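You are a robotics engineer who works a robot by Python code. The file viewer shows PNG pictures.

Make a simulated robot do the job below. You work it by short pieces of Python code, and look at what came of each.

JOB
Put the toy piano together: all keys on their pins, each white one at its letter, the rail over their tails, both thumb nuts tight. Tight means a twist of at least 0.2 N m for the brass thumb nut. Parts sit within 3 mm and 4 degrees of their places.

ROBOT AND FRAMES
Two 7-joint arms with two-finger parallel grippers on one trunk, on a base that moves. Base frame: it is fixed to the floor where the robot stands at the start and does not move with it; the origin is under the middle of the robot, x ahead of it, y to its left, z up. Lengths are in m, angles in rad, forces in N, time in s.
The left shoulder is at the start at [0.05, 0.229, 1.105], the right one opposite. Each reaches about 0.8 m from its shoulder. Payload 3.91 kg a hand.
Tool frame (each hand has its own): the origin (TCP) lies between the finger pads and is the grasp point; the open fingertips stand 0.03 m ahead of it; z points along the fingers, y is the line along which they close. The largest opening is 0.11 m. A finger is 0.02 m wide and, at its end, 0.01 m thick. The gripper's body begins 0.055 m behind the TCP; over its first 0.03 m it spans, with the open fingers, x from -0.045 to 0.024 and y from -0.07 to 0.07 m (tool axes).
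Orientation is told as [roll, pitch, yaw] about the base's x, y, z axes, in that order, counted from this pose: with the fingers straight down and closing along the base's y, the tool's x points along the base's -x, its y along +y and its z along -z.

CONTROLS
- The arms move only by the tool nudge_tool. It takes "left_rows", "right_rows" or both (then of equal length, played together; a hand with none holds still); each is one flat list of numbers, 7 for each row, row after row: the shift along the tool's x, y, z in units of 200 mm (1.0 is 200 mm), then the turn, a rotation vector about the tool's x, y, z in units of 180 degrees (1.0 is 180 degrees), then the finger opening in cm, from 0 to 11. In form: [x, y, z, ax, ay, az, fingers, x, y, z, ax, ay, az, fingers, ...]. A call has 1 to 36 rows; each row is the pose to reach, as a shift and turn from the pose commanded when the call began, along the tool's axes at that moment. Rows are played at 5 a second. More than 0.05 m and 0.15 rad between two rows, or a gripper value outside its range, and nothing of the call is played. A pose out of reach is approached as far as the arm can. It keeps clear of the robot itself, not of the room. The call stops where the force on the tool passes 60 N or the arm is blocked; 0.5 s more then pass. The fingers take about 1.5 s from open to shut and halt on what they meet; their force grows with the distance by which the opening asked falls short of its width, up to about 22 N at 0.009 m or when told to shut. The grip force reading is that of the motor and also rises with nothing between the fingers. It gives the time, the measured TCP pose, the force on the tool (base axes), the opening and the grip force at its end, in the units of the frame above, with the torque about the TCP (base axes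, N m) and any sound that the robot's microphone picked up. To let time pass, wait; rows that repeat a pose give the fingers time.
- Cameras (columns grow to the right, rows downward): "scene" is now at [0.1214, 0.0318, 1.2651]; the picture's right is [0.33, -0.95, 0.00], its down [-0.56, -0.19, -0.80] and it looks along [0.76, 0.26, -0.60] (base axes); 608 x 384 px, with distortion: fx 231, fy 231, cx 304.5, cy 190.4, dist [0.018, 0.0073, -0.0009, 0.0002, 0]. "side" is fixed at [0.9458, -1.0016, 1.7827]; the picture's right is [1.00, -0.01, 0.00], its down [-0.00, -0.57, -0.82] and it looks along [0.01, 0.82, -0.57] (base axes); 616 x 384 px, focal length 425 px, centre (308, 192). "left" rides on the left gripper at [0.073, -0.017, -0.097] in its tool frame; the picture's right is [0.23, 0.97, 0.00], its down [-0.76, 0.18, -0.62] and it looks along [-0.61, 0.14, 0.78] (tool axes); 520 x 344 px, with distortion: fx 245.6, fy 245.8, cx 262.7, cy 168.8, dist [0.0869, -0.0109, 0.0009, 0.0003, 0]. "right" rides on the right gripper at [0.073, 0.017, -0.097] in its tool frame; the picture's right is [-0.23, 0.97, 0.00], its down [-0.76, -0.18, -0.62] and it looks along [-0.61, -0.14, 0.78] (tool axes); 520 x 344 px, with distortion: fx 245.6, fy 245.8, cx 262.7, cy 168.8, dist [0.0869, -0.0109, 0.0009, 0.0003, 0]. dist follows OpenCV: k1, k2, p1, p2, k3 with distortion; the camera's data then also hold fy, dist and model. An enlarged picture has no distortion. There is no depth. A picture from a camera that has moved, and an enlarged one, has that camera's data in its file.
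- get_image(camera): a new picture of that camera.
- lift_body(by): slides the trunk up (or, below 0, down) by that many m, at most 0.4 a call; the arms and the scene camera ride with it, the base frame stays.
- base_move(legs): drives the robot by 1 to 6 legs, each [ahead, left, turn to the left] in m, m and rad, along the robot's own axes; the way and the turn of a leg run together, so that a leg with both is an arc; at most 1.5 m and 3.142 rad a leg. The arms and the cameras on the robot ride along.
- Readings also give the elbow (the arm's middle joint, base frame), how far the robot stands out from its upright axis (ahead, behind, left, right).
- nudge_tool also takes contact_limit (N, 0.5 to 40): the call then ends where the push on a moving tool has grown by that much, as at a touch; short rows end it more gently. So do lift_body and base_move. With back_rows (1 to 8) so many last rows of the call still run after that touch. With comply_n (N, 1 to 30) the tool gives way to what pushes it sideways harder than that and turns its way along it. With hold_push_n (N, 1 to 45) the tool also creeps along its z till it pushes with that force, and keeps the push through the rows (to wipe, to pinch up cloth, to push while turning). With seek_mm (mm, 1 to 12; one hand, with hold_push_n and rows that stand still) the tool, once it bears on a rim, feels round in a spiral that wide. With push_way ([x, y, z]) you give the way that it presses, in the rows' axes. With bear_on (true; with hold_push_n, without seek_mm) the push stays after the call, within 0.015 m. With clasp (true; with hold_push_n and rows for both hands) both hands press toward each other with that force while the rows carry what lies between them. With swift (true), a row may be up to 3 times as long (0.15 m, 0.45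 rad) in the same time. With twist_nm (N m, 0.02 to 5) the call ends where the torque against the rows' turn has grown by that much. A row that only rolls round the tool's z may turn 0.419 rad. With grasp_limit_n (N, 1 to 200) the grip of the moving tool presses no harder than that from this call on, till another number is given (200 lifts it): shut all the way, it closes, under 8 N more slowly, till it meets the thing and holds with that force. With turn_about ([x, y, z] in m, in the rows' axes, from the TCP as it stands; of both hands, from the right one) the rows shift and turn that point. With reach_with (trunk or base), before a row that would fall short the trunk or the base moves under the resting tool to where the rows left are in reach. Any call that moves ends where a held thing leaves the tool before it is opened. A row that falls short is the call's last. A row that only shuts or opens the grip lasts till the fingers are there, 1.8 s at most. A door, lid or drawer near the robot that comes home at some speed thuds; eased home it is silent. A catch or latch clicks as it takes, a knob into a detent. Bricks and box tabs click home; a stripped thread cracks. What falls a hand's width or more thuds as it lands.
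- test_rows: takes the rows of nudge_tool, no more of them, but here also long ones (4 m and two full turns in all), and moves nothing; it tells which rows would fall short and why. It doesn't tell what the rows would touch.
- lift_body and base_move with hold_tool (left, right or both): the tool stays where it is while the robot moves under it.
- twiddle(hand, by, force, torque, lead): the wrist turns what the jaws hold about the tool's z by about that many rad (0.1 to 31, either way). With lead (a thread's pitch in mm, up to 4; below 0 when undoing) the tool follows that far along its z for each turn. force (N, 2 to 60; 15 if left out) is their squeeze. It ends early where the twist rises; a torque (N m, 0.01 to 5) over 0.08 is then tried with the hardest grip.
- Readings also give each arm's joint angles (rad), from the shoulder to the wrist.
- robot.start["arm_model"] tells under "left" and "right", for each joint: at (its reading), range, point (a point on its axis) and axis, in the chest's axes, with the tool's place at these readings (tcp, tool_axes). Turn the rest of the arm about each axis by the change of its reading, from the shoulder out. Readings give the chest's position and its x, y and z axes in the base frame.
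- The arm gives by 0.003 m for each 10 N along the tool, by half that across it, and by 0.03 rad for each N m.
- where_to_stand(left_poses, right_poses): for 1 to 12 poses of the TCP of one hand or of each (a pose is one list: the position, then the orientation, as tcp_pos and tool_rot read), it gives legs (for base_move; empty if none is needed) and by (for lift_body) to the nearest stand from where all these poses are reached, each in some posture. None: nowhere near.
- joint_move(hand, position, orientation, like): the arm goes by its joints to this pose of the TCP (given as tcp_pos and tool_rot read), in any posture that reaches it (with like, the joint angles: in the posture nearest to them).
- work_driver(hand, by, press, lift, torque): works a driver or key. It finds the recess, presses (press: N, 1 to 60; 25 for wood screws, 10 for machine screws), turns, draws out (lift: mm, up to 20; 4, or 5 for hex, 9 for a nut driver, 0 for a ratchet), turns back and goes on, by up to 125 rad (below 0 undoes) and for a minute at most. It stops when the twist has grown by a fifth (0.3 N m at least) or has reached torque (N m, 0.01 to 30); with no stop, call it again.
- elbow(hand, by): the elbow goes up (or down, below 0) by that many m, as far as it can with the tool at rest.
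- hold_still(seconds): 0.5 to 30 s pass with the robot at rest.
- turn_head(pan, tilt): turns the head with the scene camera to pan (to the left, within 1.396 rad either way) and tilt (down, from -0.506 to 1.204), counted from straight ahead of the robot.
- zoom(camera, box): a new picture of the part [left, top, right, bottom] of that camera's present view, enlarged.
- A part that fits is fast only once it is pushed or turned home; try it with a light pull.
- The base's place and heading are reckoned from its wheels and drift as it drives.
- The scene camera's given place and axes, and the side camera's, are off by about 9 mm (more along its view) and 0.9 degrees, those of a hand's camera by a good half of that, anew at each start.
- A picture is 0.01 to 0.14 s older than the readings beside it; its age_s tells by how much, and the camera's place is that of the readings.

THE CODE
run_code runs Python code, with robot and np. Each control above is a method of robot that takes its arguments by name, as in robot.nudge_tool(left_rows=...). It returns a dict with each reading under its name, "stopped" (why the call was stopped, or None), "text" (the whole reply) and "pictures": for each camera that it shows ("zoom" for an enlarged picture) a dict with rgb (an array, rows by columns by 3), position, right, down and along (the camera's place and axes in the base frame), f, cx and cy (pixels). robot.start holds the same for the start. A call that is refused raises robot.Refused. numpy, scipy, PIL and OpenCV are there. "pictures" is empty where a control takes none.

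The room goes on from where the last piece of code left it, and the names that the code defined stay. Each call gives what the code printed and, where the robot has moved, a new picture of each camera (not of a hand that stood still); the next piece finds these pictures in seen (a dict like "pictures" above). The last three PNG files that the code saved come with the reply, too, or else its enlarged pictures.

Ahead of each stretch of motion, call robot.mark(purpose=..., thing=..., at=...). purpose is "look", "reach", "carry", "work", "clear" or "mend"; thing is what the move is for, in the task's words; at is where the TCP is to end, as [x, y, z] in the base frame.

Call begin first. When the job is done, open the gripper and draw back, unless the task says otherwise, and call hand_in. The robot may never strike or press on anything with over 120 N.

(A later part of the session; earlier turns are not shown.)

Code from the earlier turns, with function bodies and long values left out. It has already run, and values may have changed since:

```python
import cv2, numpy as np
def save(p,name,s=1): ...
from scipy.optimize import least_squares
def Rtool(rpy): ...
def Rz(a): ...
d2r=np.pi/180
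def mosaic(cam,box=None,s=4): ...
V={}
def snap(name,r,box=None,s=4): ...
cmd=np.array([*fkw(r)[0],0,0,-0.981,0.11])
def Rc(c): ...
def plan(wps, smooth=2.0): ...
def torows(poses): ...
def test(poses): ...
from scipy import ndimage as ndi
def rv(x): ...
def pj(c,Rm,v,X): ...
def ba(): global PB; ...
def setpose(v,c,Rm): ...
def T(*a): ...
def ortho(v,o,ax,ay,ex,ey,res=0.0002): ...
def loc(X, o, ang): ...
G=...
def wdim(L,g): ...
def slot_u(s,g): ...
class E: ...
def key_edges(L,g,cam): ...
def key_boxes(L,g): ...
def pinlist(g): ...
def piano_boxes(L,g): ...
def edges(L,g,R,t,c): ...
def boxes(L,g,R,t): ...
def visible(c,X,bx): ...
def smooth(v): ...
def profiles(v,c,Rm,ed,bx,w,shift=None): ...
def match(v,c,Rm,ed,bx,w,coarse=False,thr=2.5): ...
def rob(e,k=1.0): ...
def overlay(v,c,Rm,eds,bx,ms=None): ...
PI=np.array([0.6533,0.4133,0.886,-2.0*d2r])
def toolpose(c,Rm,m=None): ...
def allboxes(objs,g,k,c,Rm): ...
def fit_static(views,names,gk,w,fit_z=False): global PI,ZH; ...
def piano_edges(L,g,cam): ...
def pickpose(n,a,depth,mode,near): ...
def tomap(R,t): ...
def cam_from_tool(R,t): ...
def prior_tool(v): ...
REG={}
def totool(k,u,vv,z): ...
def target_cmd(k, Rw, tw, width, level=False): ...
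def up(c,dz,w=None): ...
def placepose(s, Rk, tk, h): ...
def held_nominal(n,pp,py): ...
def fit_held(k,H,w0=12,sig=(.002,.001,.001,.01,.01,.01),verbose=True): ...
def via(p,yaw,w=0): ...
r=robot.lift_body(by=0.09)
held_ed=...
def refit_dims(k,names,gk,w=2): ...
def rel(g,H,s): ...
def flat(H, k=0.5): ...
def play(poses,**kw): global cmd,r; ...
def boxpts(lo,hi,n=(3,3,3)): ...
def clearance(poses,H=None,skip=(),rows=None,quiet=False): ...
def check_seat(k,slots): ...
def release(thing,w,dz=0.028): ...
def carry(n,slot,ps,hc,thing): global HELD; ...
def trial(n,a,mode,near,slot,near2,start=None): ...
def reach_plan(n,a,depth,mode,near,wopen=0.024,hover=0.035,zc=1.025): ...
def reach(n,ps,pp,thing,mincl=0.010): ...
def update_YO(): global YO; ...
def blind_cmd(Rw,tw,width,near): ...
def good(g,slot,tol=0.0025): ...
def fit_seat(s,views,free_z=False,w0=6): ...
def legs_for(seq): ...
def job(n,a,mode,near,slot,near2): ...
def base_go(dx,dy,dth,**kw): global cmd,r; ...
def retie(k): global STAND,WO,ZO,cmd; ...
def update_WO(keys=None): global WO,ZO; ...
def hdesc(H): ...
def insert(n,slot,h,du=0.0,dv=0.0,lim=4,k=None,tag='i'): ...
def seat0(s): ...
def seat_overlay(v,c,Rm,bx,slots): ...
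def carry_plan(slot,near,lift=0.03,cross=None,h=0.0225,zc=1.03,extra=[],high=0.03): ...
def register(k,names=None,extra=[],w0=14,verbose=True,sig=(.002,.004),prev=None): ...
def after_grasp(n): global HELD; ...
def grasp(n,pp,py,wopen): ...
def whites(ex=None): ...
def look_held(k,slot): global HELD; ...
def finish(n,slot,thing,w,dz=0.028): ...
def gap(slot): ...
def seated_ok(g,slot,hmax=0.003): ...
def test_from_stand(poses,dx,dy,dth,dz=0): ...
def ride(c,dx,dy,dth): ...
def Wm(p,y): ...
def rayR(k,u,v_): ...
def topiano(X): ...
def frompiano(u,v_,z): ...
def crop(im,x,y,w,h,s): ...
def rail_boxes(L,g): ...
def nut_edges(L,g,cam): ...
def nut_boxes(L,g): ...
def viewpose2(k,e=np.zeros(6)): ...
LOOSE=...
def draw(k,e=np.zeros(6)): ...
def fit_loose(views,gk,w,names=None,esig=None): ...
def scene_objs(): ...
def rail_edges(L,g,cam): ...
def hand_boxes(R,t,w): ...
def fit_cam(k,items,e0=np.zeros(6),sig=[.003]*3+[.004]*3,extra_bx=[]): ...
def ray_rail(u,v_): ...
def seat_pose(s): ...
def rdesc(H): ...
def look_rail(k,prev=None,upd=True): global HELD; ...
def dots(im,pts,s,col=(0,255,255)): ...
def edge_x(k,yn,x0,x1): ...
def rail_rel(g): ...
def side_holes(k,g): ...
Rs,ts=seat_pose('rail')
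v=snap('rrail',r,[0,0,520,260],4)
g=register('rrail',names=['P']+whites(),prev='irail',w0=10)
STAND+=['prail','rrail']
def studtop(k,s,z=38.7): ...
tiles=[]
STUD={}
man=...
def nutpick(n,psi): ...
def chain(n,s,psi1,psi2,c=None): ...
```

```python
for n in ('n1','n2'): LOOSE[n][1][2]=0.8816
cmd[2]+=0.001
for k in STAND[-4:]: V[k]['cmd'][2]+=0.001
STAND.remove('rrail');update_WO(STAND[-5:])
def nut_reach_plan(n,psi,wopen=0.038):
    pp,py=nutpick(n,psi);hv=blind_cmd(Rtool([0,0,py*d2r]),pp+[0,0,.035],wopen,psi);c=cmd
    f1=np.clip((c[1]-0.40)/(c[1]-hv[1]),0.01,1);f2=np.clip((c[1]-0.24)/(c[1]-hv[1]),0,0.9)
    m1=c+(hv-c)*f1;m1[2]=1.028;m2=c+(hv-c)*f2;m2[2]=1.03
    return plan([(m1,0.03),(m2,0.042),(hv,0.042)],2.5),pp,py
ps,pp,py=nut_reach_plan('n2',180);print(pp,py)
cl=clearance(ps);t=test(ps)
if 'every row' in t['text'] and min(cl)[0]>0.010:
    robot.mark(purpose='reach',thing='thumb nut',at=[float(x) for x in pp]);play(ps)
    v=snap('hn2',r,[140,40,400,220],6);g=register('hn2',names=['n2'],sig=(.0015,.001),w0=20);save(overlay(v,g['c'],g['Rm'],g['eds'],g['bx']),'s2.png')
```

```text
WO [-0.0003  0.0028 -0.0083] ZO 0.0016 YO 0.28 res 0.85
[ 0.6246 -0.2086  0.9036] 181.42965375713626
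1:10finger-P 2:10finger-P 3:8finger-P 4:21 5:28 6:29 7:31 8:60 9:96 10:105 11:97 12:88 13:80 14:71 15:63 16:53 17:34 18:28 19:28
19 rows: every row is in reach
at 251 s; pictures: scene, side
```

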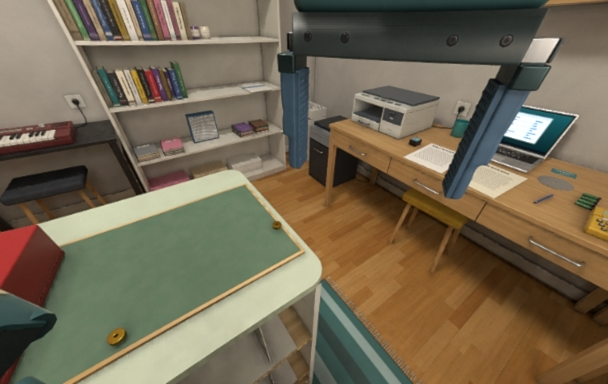

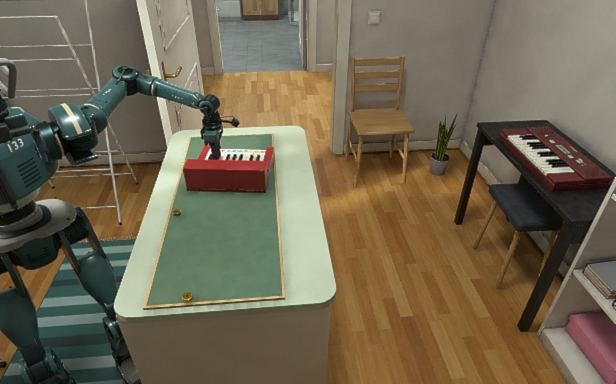

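```python
def nut_reach_plan(n,psi,wopen=0.038):
    pp,py=nutpick(n,psi);hv=blind_cmd(Rtool([0,0,py*d2r]),pp+[0,0,.035],wopen,psi);c=cmd
    f2=np.clip((c[1]-0.24)/(c[1]-hv[1]),0,0.9)
    m1=c.copy();m1[2]=1.028;m2=c+(hv-c)*f2;m2[2]=1.03
    return plan([(m1,0.028),(m2,0.042),(hv,0.042)],2.2),pp,py
ps,pp,py=nut_reach_plan('n2',180);print(pp,py)
cl=clearance(ps);t=test(ps)
if 'every row' in t['text'] and min(cl)[0]>0.009:
    robot.mark(purpose='reach',thing='thumb nut',at=[float(x) for x in pp]);play(ps)
    v=snap('hn2',r,[140,40,400,220],6);g=register('hn2',names=['n2'],sig=(.0015,.001),w0=20);save(overlay(v,g['c'],g['Rm'],g['eds'],g['bx']),'s2.png')
```

```text
[ 0.6246 -0.2086  0.9036] 181.42965375713626
1:11finger-P 2:16 3:17 4:23 5:28 6:29 7:29 8:41 9:73 10:107 11:103 12:95 13:87 14:79 15:71 16:63 17:55 18:34 19:29 20:28
20 rows: every row is in reach
stopped: None | time_s=255.3 tcp_pos=[0.627, -0.205, 0.9376] tool_rot=[0.002, 0.004, -3.115] ft_force=[-0.7, 0.7, -0.2] wrist_torque=[0.0, -0.01, 0.01] width=0.0371 grasp_force=0.1 joint angles=[1.234, 0.7, -1.237, 1.33, -1.85, 1.614, 1.454] elbow=[0.5662, 0.0879, 1.121]
hn2 n 52 med 0.63 | tool-prior mm [ 0.14 -0.29 -2.37] deg [ 0.   -0.    0.01] | tool-cmd mm [ 0.4   1.57 -0.58] deg [-0.04 -0.16 -0.06] | sd [0.17 0.17 0.16] [0.06 0.06 0.06]
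at 255 s; pictures: scene, left, side, s2.png
```

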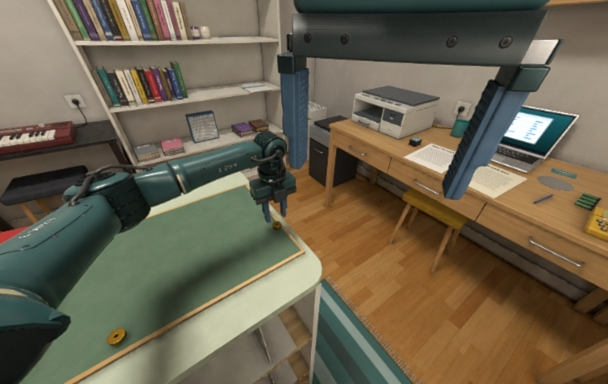

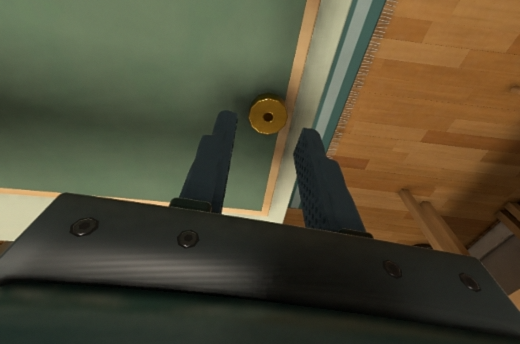

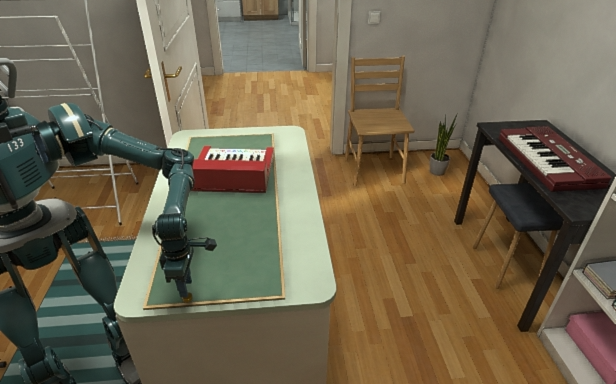

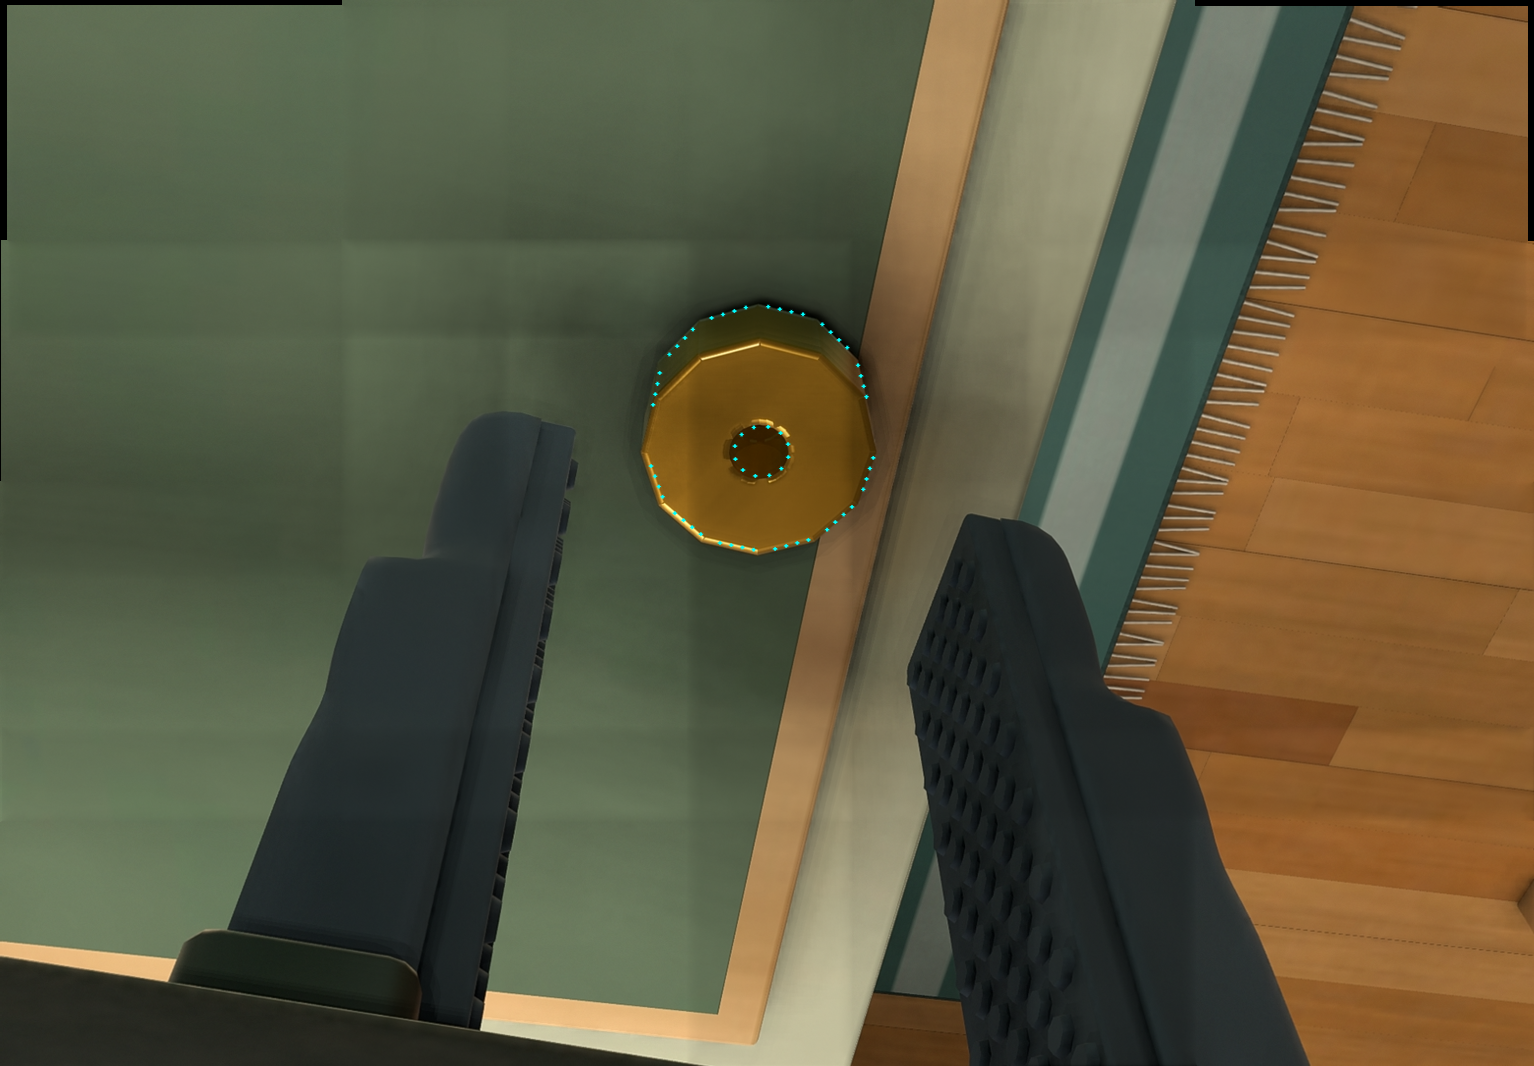

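```python
def tool_ray(k,u,v_):
    v=V[k];c,Rm=cam_from_tool(np.eye(3),np.zeros(3));return c,Rm@np.array([(u-v['cx'])/v['f'],(v_-v['cy'])/v['f'],1])
def nut_from_pts(k,pts,z):
    R,t=tomap(*prior_tool(V[k]));out=[]
    for u in pts:
        c,d=tool_ray(k,*u);n=R.T@[0,0,-1.];s=(z-c@n)/(d@n);out.append(c+d*s)
    out=np.array(out);m=out.mean(0);rad=np.linalg.norm(out-m,axis=1);ang=np.angle(np.exp(12j*np.arctan2(*(out-m)[:,[1,0]].T)).mean()*-1)/12
    return m,rad.mean()*np.cos(np.pi/12),ang/d2r,rad.std()
pts=[(760,342),(820,357),(864,399),(876.5,452),(858,504),(815,541),(757,554.5),(700,540),(659,503),(642.5,452),(658,399),(701,357)]
R_,t_=tomap(*prior_tool(V['hn2']));print(t_, r['left_tcp_pos'],cmd)
for z in (0.054,0.056,0.058): print(z,nut_from_pts('hn2',pts,z+.0004))
save(crop(V['hn2']['rgb'],620,280,280,300,4),'s1.png')
V['scene5']=mosaic('scene',[225,185,326,249],6);save(cv2.resize(V['scene5']['rgb'],None,fx=2,fy=2,interpolation=cv2.INTER_CUBIC),'s2.png')
```

```text
[ 0.6249 -0.2067  0.9388] [0.627, -0.205, 0.9376] [ 0.6266 -0.2063  0.937  -0.      0.      3.1699  0.038 ]
0.054 (array([-0.0005,  0.0012,  0.0544]), np.float64(0.012669738278855968), np.float64(2.0757034035427124), np.float64(9.51936870201786e-05))
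0.056 (array([-0.0014,  0.0015,  0.0564]), np.float64(0.012836192043654823), np.float64(2.07570340354271), np.float64(9.644433223800757e-05))
0.058 (array([-0.0024,  0.0018,  0.0584]), np.float64(0.013002645808453686), np.float64(2.07570340354271), np.float64(9.769497745583818e-05))
at 255 s; pictures: s1.png, s2.png
```

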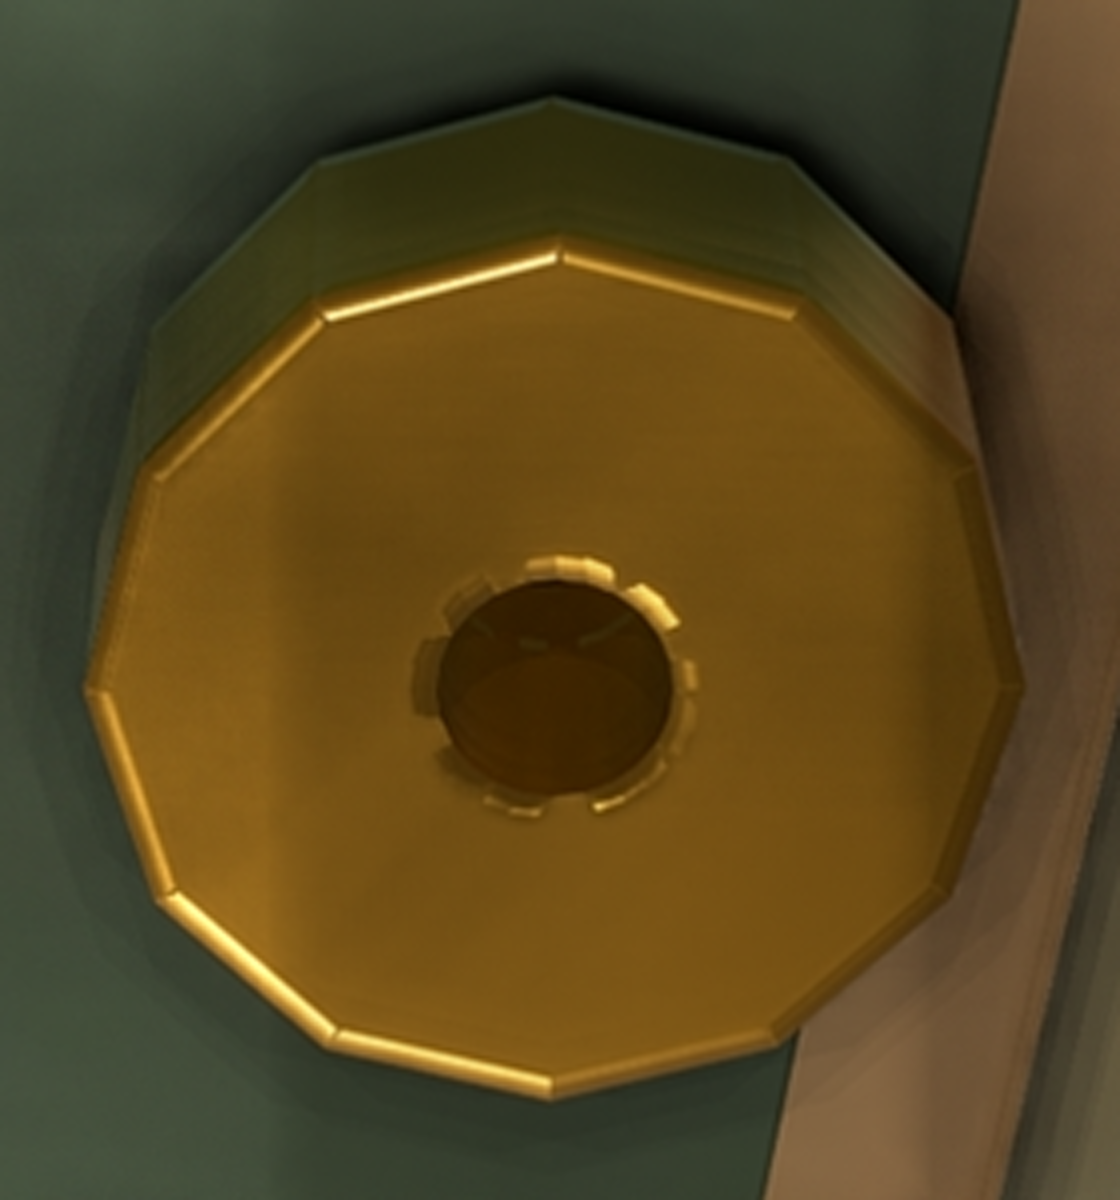

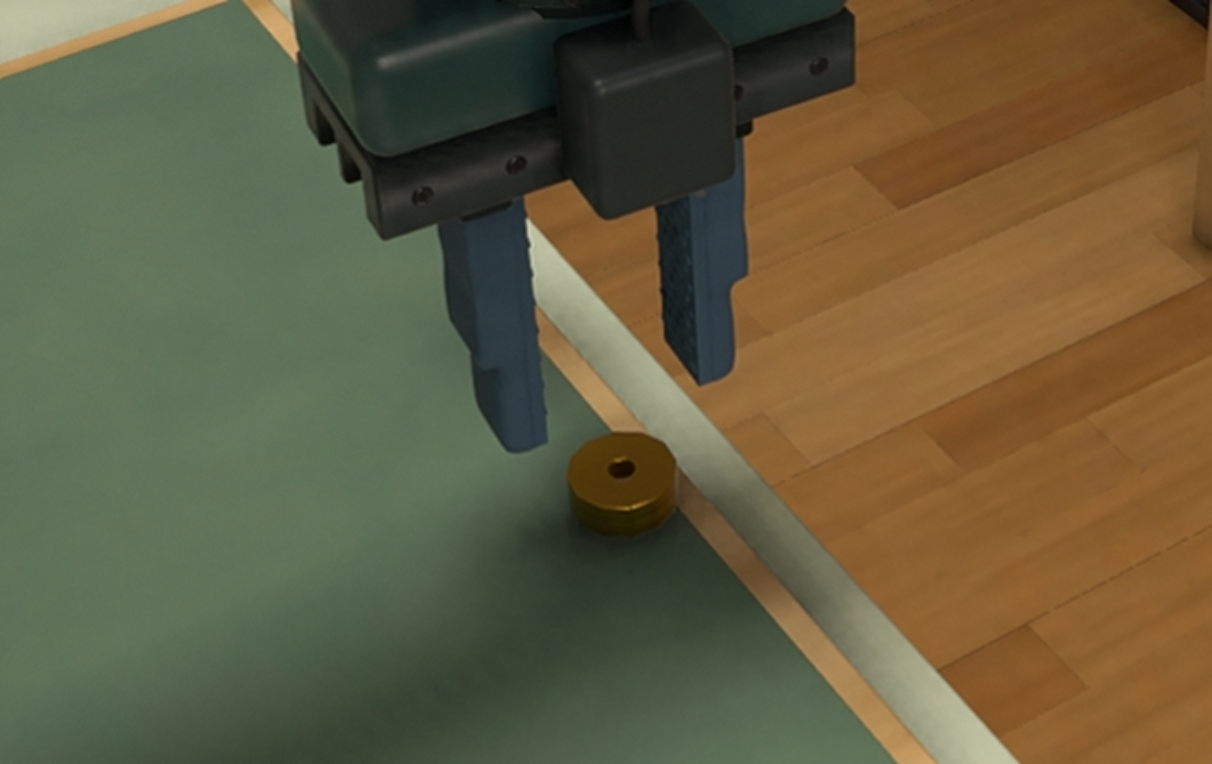

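```python
m,ap,ang,_=nut_from_pts('hn2',pts,0.0576)
def shift_cmd(c,dtool,dyaw=0,w=None):
    o=c.copy();o[:3]+=Rc(c)@np.array(dtool);o[5]+=dyaw
    if w is not None:o[6]=w
    return o
gc=shift_cmd(cmd,[m[0],m[1],0.0572-0.022],-ang*d2r,0.036);print(gc)
ps=plan([(up(gc,0.018),0.02),(gc,0.012)],1.5);clearance(ps,skip=['n2'])
play(ps)
v=snap('dn2',r,[200,70,340,190],6);save(v['rgb'],'s1.png')
```

```text
[ 0.6247 -0.208   0.9018 -0.      0.      3.1336  0.036 ]
1:33 2:19 3:8finger-mat 4:4finger-mat
stopped: None | time_s=256.6 tcp_pos=[0.6243, -0.2074, 0.9036] tool_rot=[0.002, 0.005, 3.135] ft_force=[0.5, -0.2, -1.2] wrist_torque=[0.0, 0.0, -0.01] width=0.0363 grasp_force=0.0 joint angles=[1.182, 0.679, -1.258, 1.295, -1.88, 1.543, 1.412] elbow=[0.5606, 0.0871, 1.1043]
at 257 s; pictures: scene, left, side, s1.png
```

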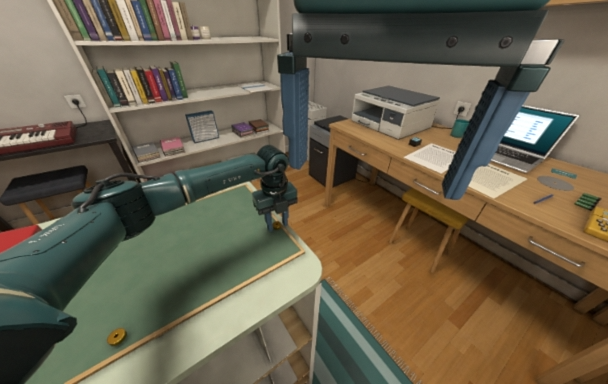

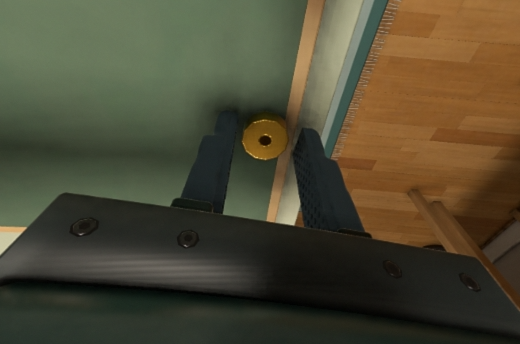

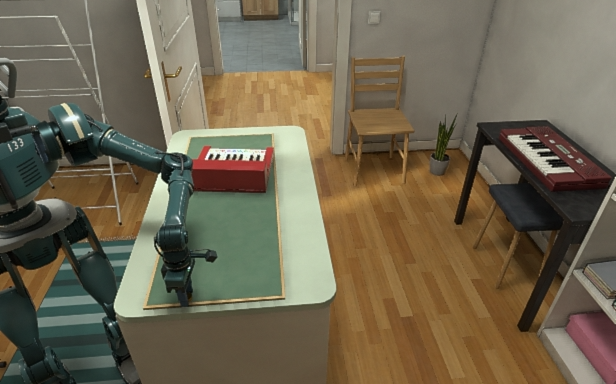

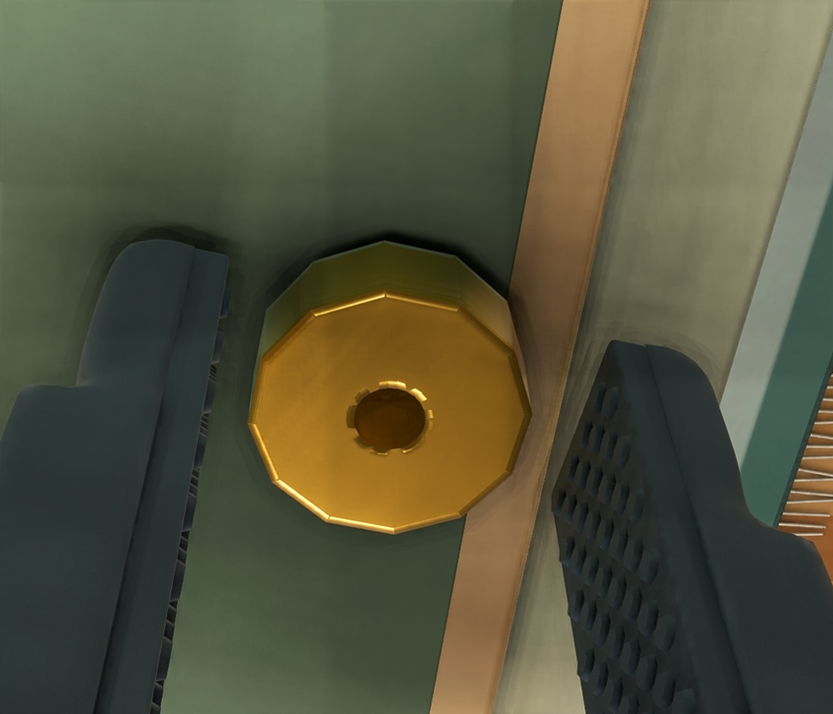

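```python
save(crop(V['dn2']['rgb'],235,230,310,315,4),'s1.png')
```

```text
at 257 s; pictures: s1.png
```

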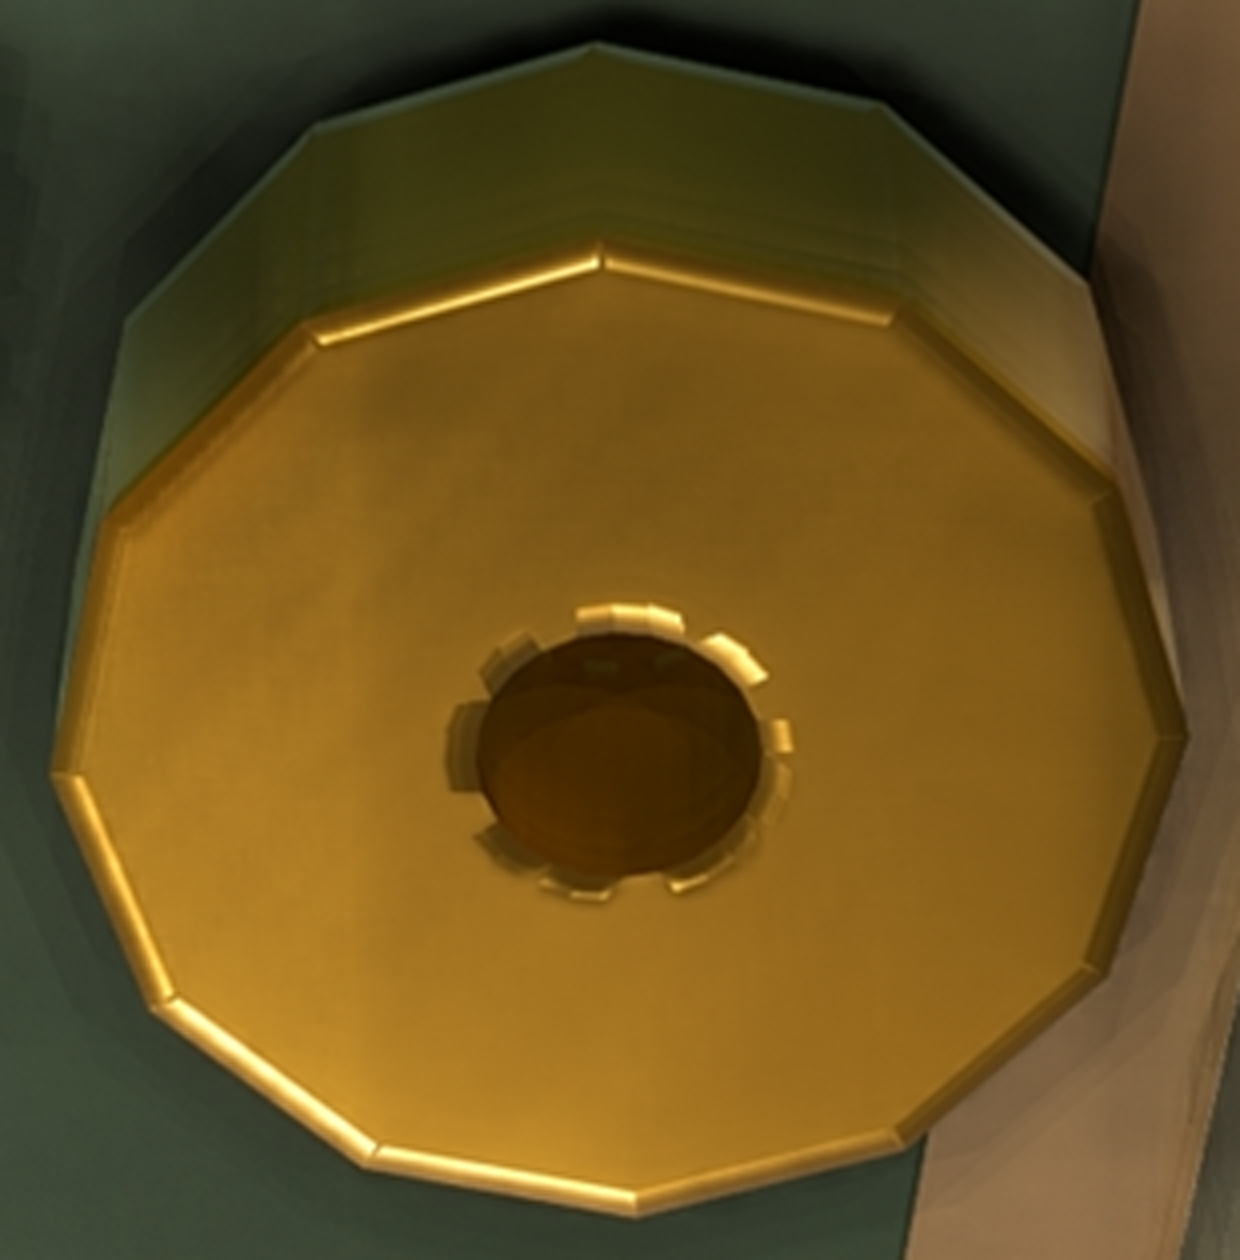

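```python
def uncrop(P,x,y,s): return [((a+.5)/s-.5+x,(b+.5)/s-.5+y) for a,b in P]
ph=uncrop([(560,237),(803,290),(975,467),(1026,684),(952,895),(775,1045),(553,1102),(328,1049),(155,898),(85,692),(141,462),(313,297)],620,280,4)
pd=uncrop([(601,243),(902,299),(1117,483),(1191,735),(1107,975),(905,1149),(638,1220),(364,1168),(152,1007),(52,775),(103,519),(305,320)],235,230,4)
for z in (.056,.057,.058): print('hover',z,[np.round(x*1000 if i!=2 else x,2) for i,x in enumerate(nut_from_pts('hn2',ph,z+.0006))])
for z in (.021,.022,.023): print('down',z,[np.round(x*1000 if i!=2 else x,2) for i,x in enumerate(nut_from_pts('dn2',pd,z+.0006))])
print(tomap(*prior_tool(V['dn2']))[1],tomap(*prior_tool(V['hn2']))[1])
pb=uncrop([(594,41),(883,100),(1090,283),(313,123),(124,321)],235,230,4)
m=nut_from_pts('dn2',pd,.0226)[0]
for z in (.032,.033,.034,.035):
    o=[]
    for u in pb:
        c,d=tool_ray('dn2',*u);X=c+d*(z-c[2])/d[2];o.append(np.linalg.norm((X-m)[:2])*np.cos(np.pi/12)*1000)
    print(z,np.round(o,2))
```

```text
hover 0.056 [array([-1.41,  1.43, 56.6 ]), np.float64(13.03), np.float64(1.68), np.float64(0.06)]
hover 0.057 [array([-1.89,  1.56, 57.6 ]), np.float64(13.12), np.float64(1.68), np.float64(0.06)]
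hover 0.058 [array([-2.37,  1.7 , 58.6 ]), np.float64(13.2), np.float64(1.68), np.float64(0.06)]
down 0.021 [array([ 0.95, -1.44, 21.6 ]), np.float64(13.0), np.float64(-0.27), np.float64(0.06)]
down 0.022 [array([ 0.35, -1.29, 22.6 ]), np.float64(13.11), np.float64(-0.27), np.float64(0.06)]
down 0.023 [array([-0.25, -1.14, 23.6 ]), np.float64(13.22), np.float64(-0.27), np.float64(0.06)]
[ 0.623  -0.2097  0.9035] [ 0.6249 -0.2067  0.9388]
0.032 [13.46 13.42 13.27 13.42 13.28]
0.033 [13.   13.04 13.08 13.05 13.11]
0.034 [12.55 12.66 12.91 12.69 12.97]
0.035 [12.1  12.28 12.76 12.33 12.84]
at 257 s; pictures: none, as the robot has not moved
```

```python
gc=shift_cmd(cmd,[0.0005,-0.0009,0],0,0.033)
play(np.array([gc,up(gc,0,0.0)]))
v=snap('gn2',r,[200,70,340,190],6);save(crop(v['rgb'],245,230,310,315,4),'s1.png')
```

```text
stopped: None | time_s=257.2 tcp_pos=[0.6241, -0.2069, 0.9032] tool_rot=[0.002, 0.005, 3.135] ft_force=[-0.4, 1.2, 0.2] wrist_torque=[0.0, 0.01, 0.03] width=0.0242 grasp_force=21.9 joint angles=[1.182, 0.681, -1.258, 1.297, -1.88, 1.543, 1.41] elbow=[0.5606, 0.0888, 1.1083]
at 257 s; pictures: scene, left, side, s1.png
```

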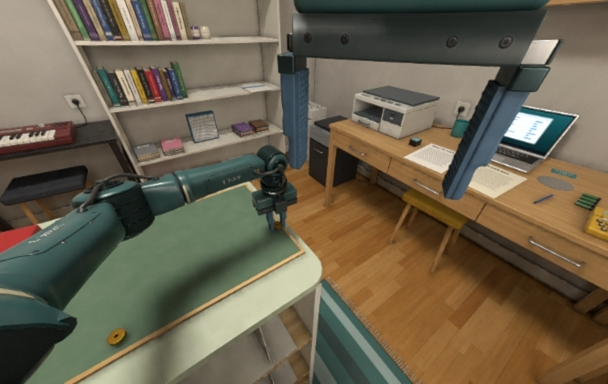

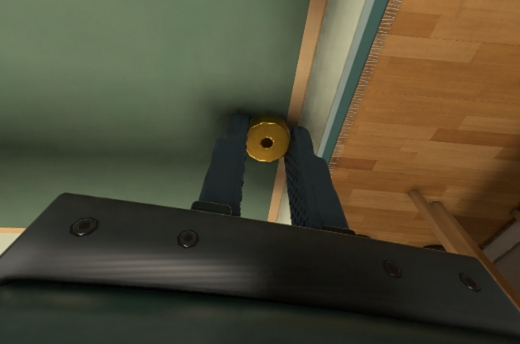

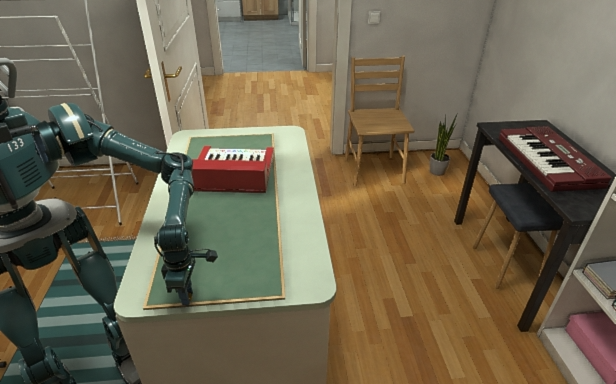

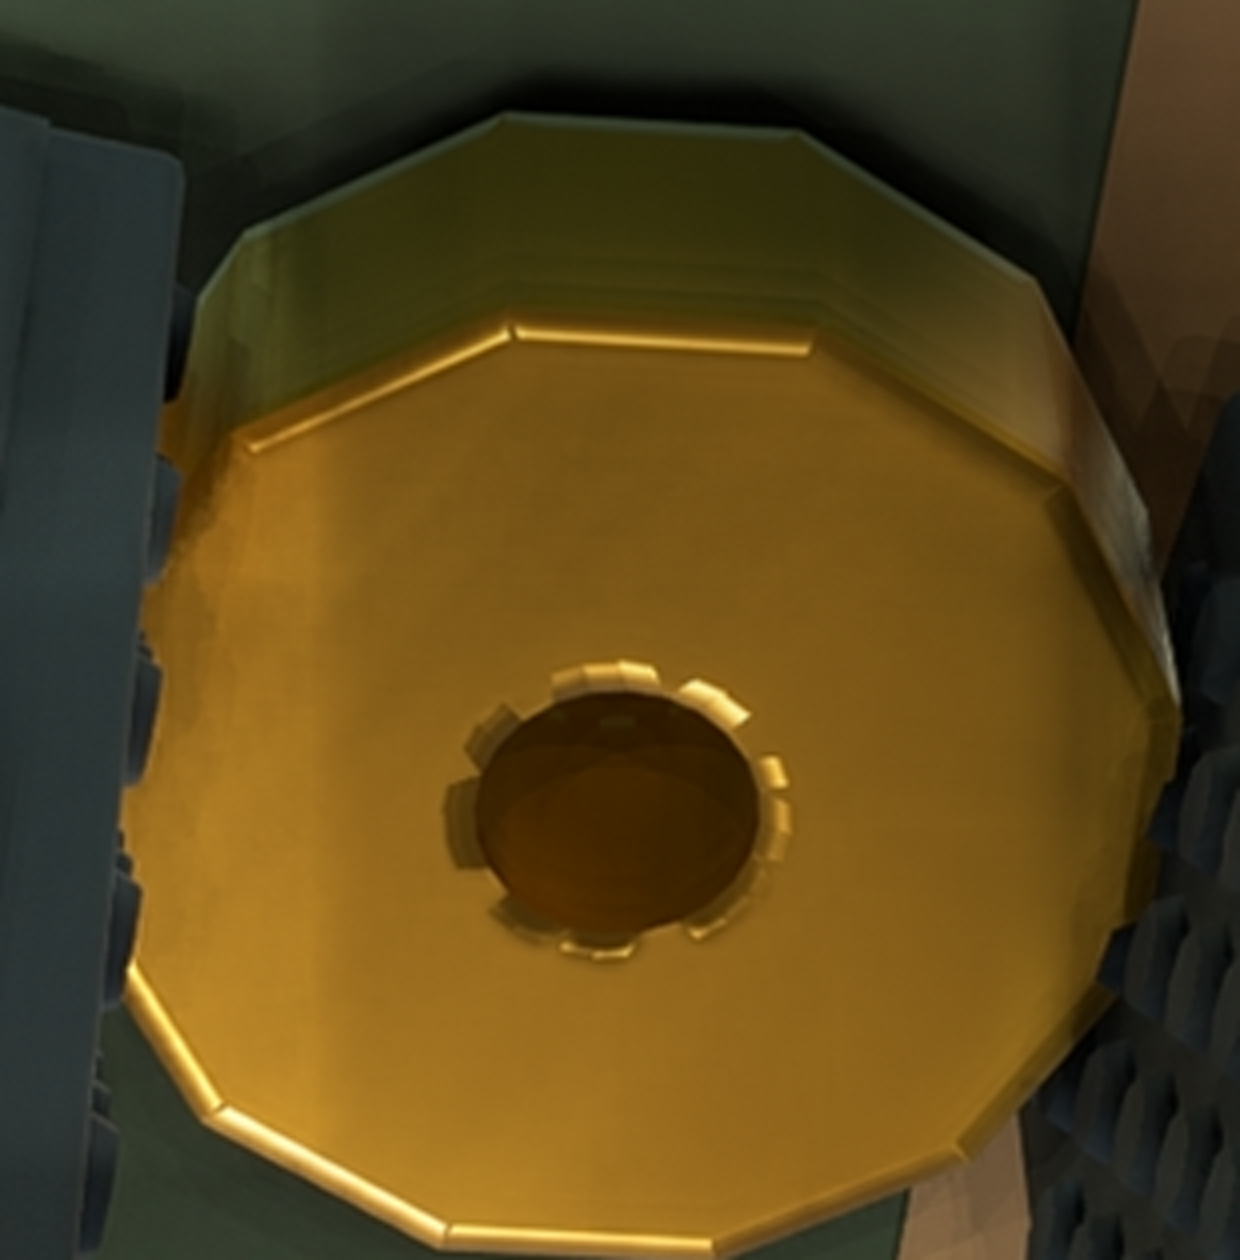

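```python
def fit_nut(k,top,bot,i0,z0=.0215,ap=13.05):
    # top: {index: pixel}, index counted clockwise in the picture from the uppermost corner
    v=V[k];c,Rm=cam_from_tool(np.eye(3),np.zeros(3));Rr_=ap/1000/np.cos(np.pi/12)
    def f(x):
        Q=rv([x[4],x[5],0]);o=[]
        for D,dz in ((top,.0006),(bot,.0116)):
            for i,u in D.items():
                a=x[3]+i*np.pi/6;o+=list(pj(c,Rm,v,x[:3]+Q@[Rr_*np.cos(a),Rr_*np.sin(a),dz])[0]-u)
        return np.r_[np.array(o)/.5,(x[2]-z0)/.0007,x[4:]/.02]
    o=least_squares(f,[0,0,z0,i0*d2r,0,0],x_scale=.001);x=o.x
    print('centre',np.round(x[:3]*1000,2),'corner deg',round(x[3]/d2r,1),'tilt',np.round(x[4:]/d2r,2),'rms px',np.round(np.std(o.fun[:-3])*.5,2),'sd',np.round(np.sqrt(np.diag(np.linalg.inv(o.jac.T@o.jac)))*[1e3,1e3,1e3,57,57,57],2));return x
x=fit_nut('dn2',dict(enumerate(pd)),dict(zip((0,1,2,11,10),pb)),-15)
U=lambda P:uncrop(P,245,230,4)
x=fit_nut('gn2',dict(zip((0,1,2,3,5,6,7,8,11),U([(510,314),(818,324),(1068,472),(1180,715),(969,1162),(716,1259),(442,1252),(207,1117),(234,433)]))),dict(zip((0,1,2,11),U([(503,111),(799,129),(1035,279),(243,233)]))),-24)
```

```text
centre [ 0.2  -1.24 22.2 ] corner deg -15.3 tilt [-0.07 -1.66] rms px 1.14 sd [0.06 0.02 0.11 0.08 0.14 0.14]
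centre [-1.13  0.07 22.24] corner deg -24.2 tilt [ 0.12 -1.95] rms px 1.14 sd [0.07 0.03 0.13 0.08 0.16 0.15]
at 257 s; pictures: none, as the robot has not moved
```

```python
G.update(na=13.0,nh=11.8,nr=3.1)
HELD=('N',rv([0,0,-9.2*d2r])@np.diag([1,-1,-1.]),np.array([-.0008,.00005,.0217]))
ZST=40.2;NH=14.0
def nut_pose(s,psi,h):
    Rw=Rtool([0,0,psi*d2r]);return Rw,frompiano(s*133.45,0,ZST+NH+h*1000)-Rw@HELD[2]
def pred_sd(Rw,tw,v):
    c,Rm=cam_from_tool(Rw,tw);objs=scene_objs();bx=[b for n,L,R,t in objs for b in boxes(L,G,R,t)]+hand_boxes(Rw,tw,.026)
    ed=[np.concatenate(z) for z in zip(*[edges(L,G,R,t,c) for n,L,R,t in objs if n in whites()])]
    i,uv,n,_,_=profiles(v,c,Rm,ed,bx,3);i2=ed[4][i]!='bot';i,uv,n=i[i2],uv[i2],n[i2]
    J=np.array([((pj(c+x[:3],rv(x[3:])@Rm,v,ed[0][i])-uv)*n).sum(1)/1e-5 for x in np.eye(6)*1e-5]).T
    Cv=np.linalg.inv(J.T@J+np.eye(6)*1e3);d=tw+Rw@[0,0,.035]-c;A=np.hstack([np.eye(3),-np.array([[0,-d[2],d[1]],[d[2],0,-d[0]],[-d[1],d[0],0]])])
    return len(i),np.round(np.sqrt(np.diag(A@Cv@A.T))*1000,2)
for s in (1,-1):
    print(s,[(psi,*pred_sd(*nut_pose(s,psi,.004),V['prail'])) for psi in (88,118,148,178,208,238,268,298,328,358)])
```

```text
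1 [(88, 273, array([0.05, 0.07, 0.17])), (118, 118, array([0.19, 0.14, 0.51])), (148, 123, array([0.72, 0.46, 1.57])), (178, 340, array([0.08, 0.09, 0.11])), (208, 378, array([0.07, 0.11, 0.19])), (238, 194, array([ 0.51, 15.22,  0.28])), (268, 72, array([ 0.73, 23.06,  0.46])), (298, 45, array([ 1.17, 31.33,  0.75])), (328, 76, array([0.18, 0.37, 0.5 ])), (358, 234, array([0.07, 0.05, 0.17]))]
-1 [(88, 226, array([0.04, 0.09, 0.24])), (118, 456, array([0.03, 0.05, 0.12])), (148, 295, array([0.05, 0.05, 0.15])), (178, 93, array([0.13, 0.11, 0.25])), (208, 45, array([ 1.18, 29.9 ,  0.78])), (238, 60, array([ 0.4 , 10.97,  0.58])), (268, 149, array([0.31, 8.17, 0.35])), (298, 371, array([0.07, 0.09, 0.18])), (328, 609, array([0.05, 0.06, 0.08])), (358, 259, array([0.15, 0.26, 0.26]))]
at 257 s; pictures: none, as the robot has not moved
```

```python
def nut_boxes(L,g): a=g['na']*.69;return [((-a,-a,-g['nh']+1),(a,a,-1))]
def nut_carry_plan(s,psi,h=0.005):
    Rw,tw=nut_pose(s,psi,h);hc=blind_cmd(Rw,tw,0,psi);c=cmd
    f=np.clip((0.22-c[1])/(hc[1]-c[1]),0.1,0.75);m=c+(hc-c)*f;m[2]=1.033;m[3:5]=0
    e=hc.copy();e[2]=1.033;e[1]+=0.003
    return plan([(up(c,0.03),0.02),(m,0.042),(e,0.04),(hc,0.022)],2.3),hc
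def look_nut(k,s,prev=None,box=[0,0,520,260]):
    v=snap(k,r,box,4);g=register(k,names=['P']+whites(),extra=[HELD] if HELD else [],prev=prev,w0=18 if prev is None else 10)
    print('tool axis at nut level vs stud',np.round(topiano(g['t']+g['R']@[0,0,.028])-[s*133.45,0,0],2),'lean deg',np.round((Rz(-PI[3])@g['R'][:,2])[:2]/d2r,2))
    if HELD: print('nut bottom vs stud tip',np.round(topiano(g['t']+g['R']@(HELD[2]+[0,0,NH/1000]))-[s*133.45,0,ZST],2))
    save(overlay(v,g['c'],g['Rm'],g['eds']+([held_ed(g,HELD)] if HELD else []),g['bx']),'s1.png');return g
ps,hc=nut_carry_plan(1,200);cl=clearance(ps,HELD,skip=['n2']);t=test(ps)
if 'every row' in t['text'] and min(c_[0] for c_ in cl[3:-2])>0.008:
    robot.mark(purpose='carry',thing='thumb nut',at=[float(x) for x in up(hc,-0.006)[:3]])
    N2=LOOSE.pop('n2');play(ps);g=look_nut('pn2',1)
```

```text
1:3held-mat 2:10held-mat 3:23 4:37 5:47 6:56 7:65 8:75 9:84 10:93 11:102 12:112 13:91 14:57 15:34 16:30 17:30 18:30 19:30 20:30 21:22 22:12held-stud 23:7held-stud
23 rows: every row is in reach
stopped: None | time_s=262.1 tcp_pos=[0.7836, 0.4135, 0.9664] tool_rot=[0.002, 0.002, -2.793] ft_force=[-0.6, 0.3, -0.5] wrist_torque=[0.01, 0.05, -0.02] width=0.0242 grasp_force=21.6 joint angles=[1.005, 1.695, -1.351, 0.756, -1.272, 1.388, 0.237] elbow=[0.489, 0.3563, 1.2065]
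pn2 n 442 med 0.31 | tool-prior mm [-0.13  0.31 -0.1 ] deg [-0.    0.07  0.42] | tool-cmd mm [0.08 0.59 1.53] deg [-0.06  0.05  0.25] | sd [0.06 0.17 0.18] [0.03 0.04 0.02]
tool axis at nut level vs stud [ 0.76  0.91 52.79] lean deg [-0.04 -0.06]
nut bottom vs stud tip [0.03 0.55 4.89]
at 262 s; pictures: scene, left, side, s1.png
```

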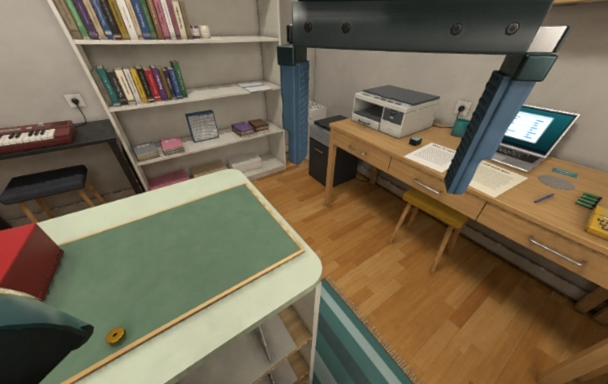

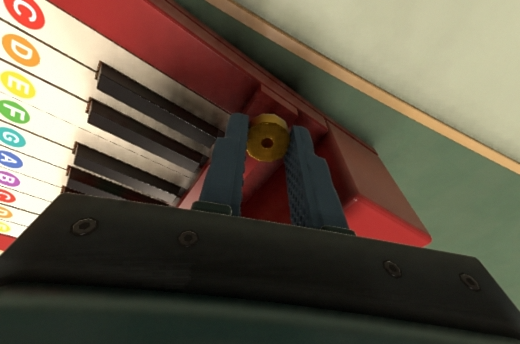

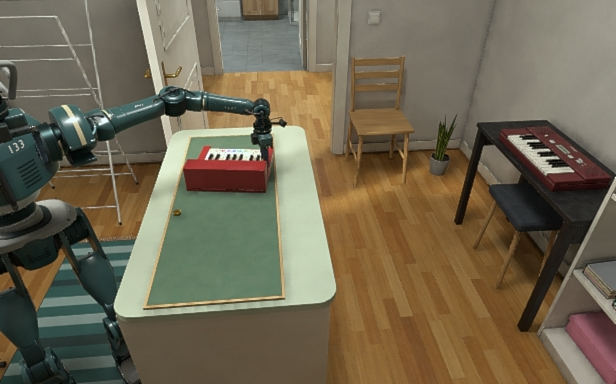

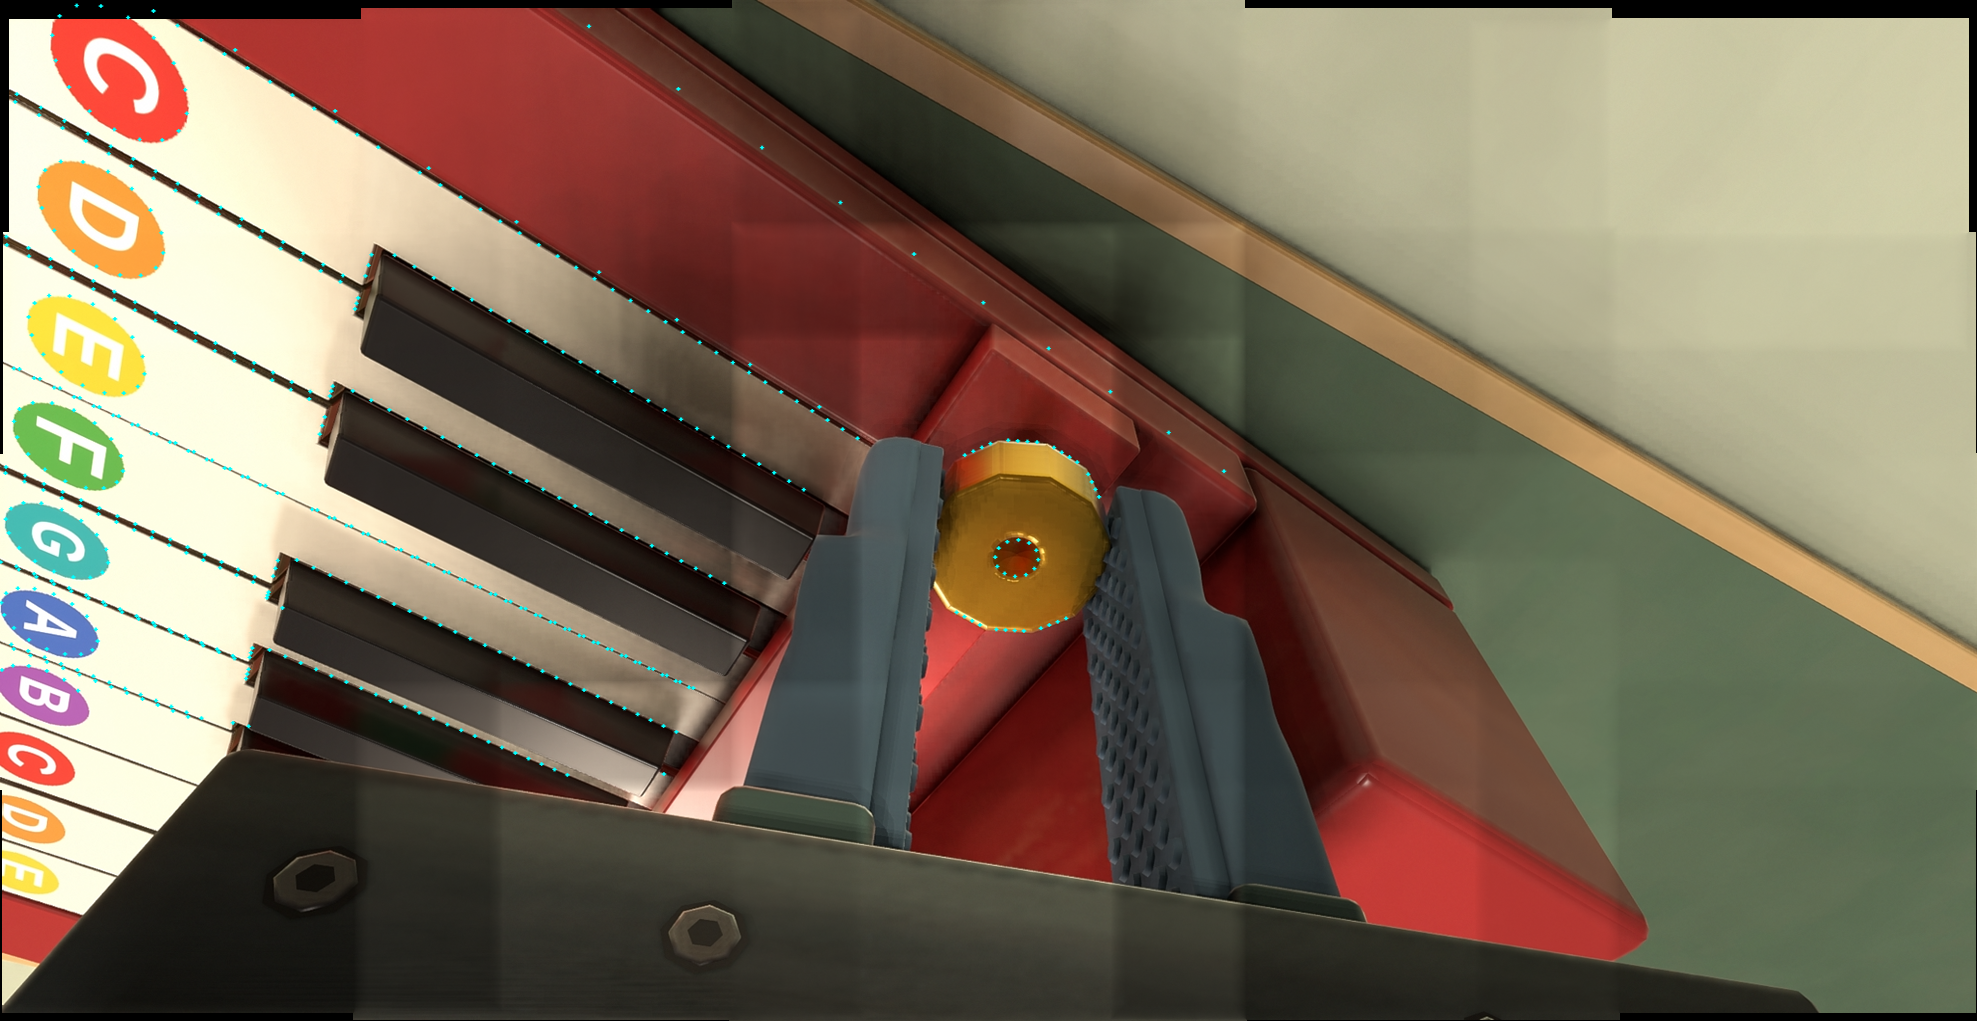

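```python
Rw,tw=nut_pose(1,200,0.0);sc=target_cmd('pn2',Rw,tw,0);print(sc-cmd)
c_before=cmd.copy()
play(np.array([up(sc,x) for x in (0.004,0.002,0.0005,-0.001,-0.0025,-0.004,-0.0055)]),contact_limit=3)
print(cmd-sc)
g=look_nut('in2',1,prev='pn2')
```

```text
[-0.0001 -0.0006 -0.0049  0.001  -0.0008  0.0006  0.    ]
!! time_s: 264.3
stopped: stopped in row 7 (left hand): the force on the tool changed by as much as was asked; the commanded pose now lies on the row's line, as far along as the tool got | time_s=264.3 tcp_pos=[0.781, 0.4116, 0.9568] tool_rot=[0.002, 0.0, -2.793] ft_force=[-0.7, 0.0, -0.4] wrist_torque=[0.0, 0.03, -0.02] width=0.0241 grasp_force=21.6 joint angles=[0.991, 1.689, -1.386, 0.761, -1.236, 1.354, 0.234] elbow=[0.4931, 0.3578, 1.2033]
[ 0.      0.     -0.0046  0.      0.      0.      0.    ]
in2 n 339 med 0.25 | tool-prior mm [-0.83  0.11 -1.41] deg [-0.03  0.13  0.2 ] | tool-cmd mm [-1.02  0.58 -0.25] deg [-0.11  0.18  0.21] | sd [0.07 0.19 0.22] [0.04 0.05 0.03]
tool axis at nut level vs stud [-0.44  0.27 41.57] lean deg [-0.13 -0.06]
nut bottom vs stud tip [-1.18 -0.08 -6.33]
at 264 s; pictures: scene, left, side, s1.png
```

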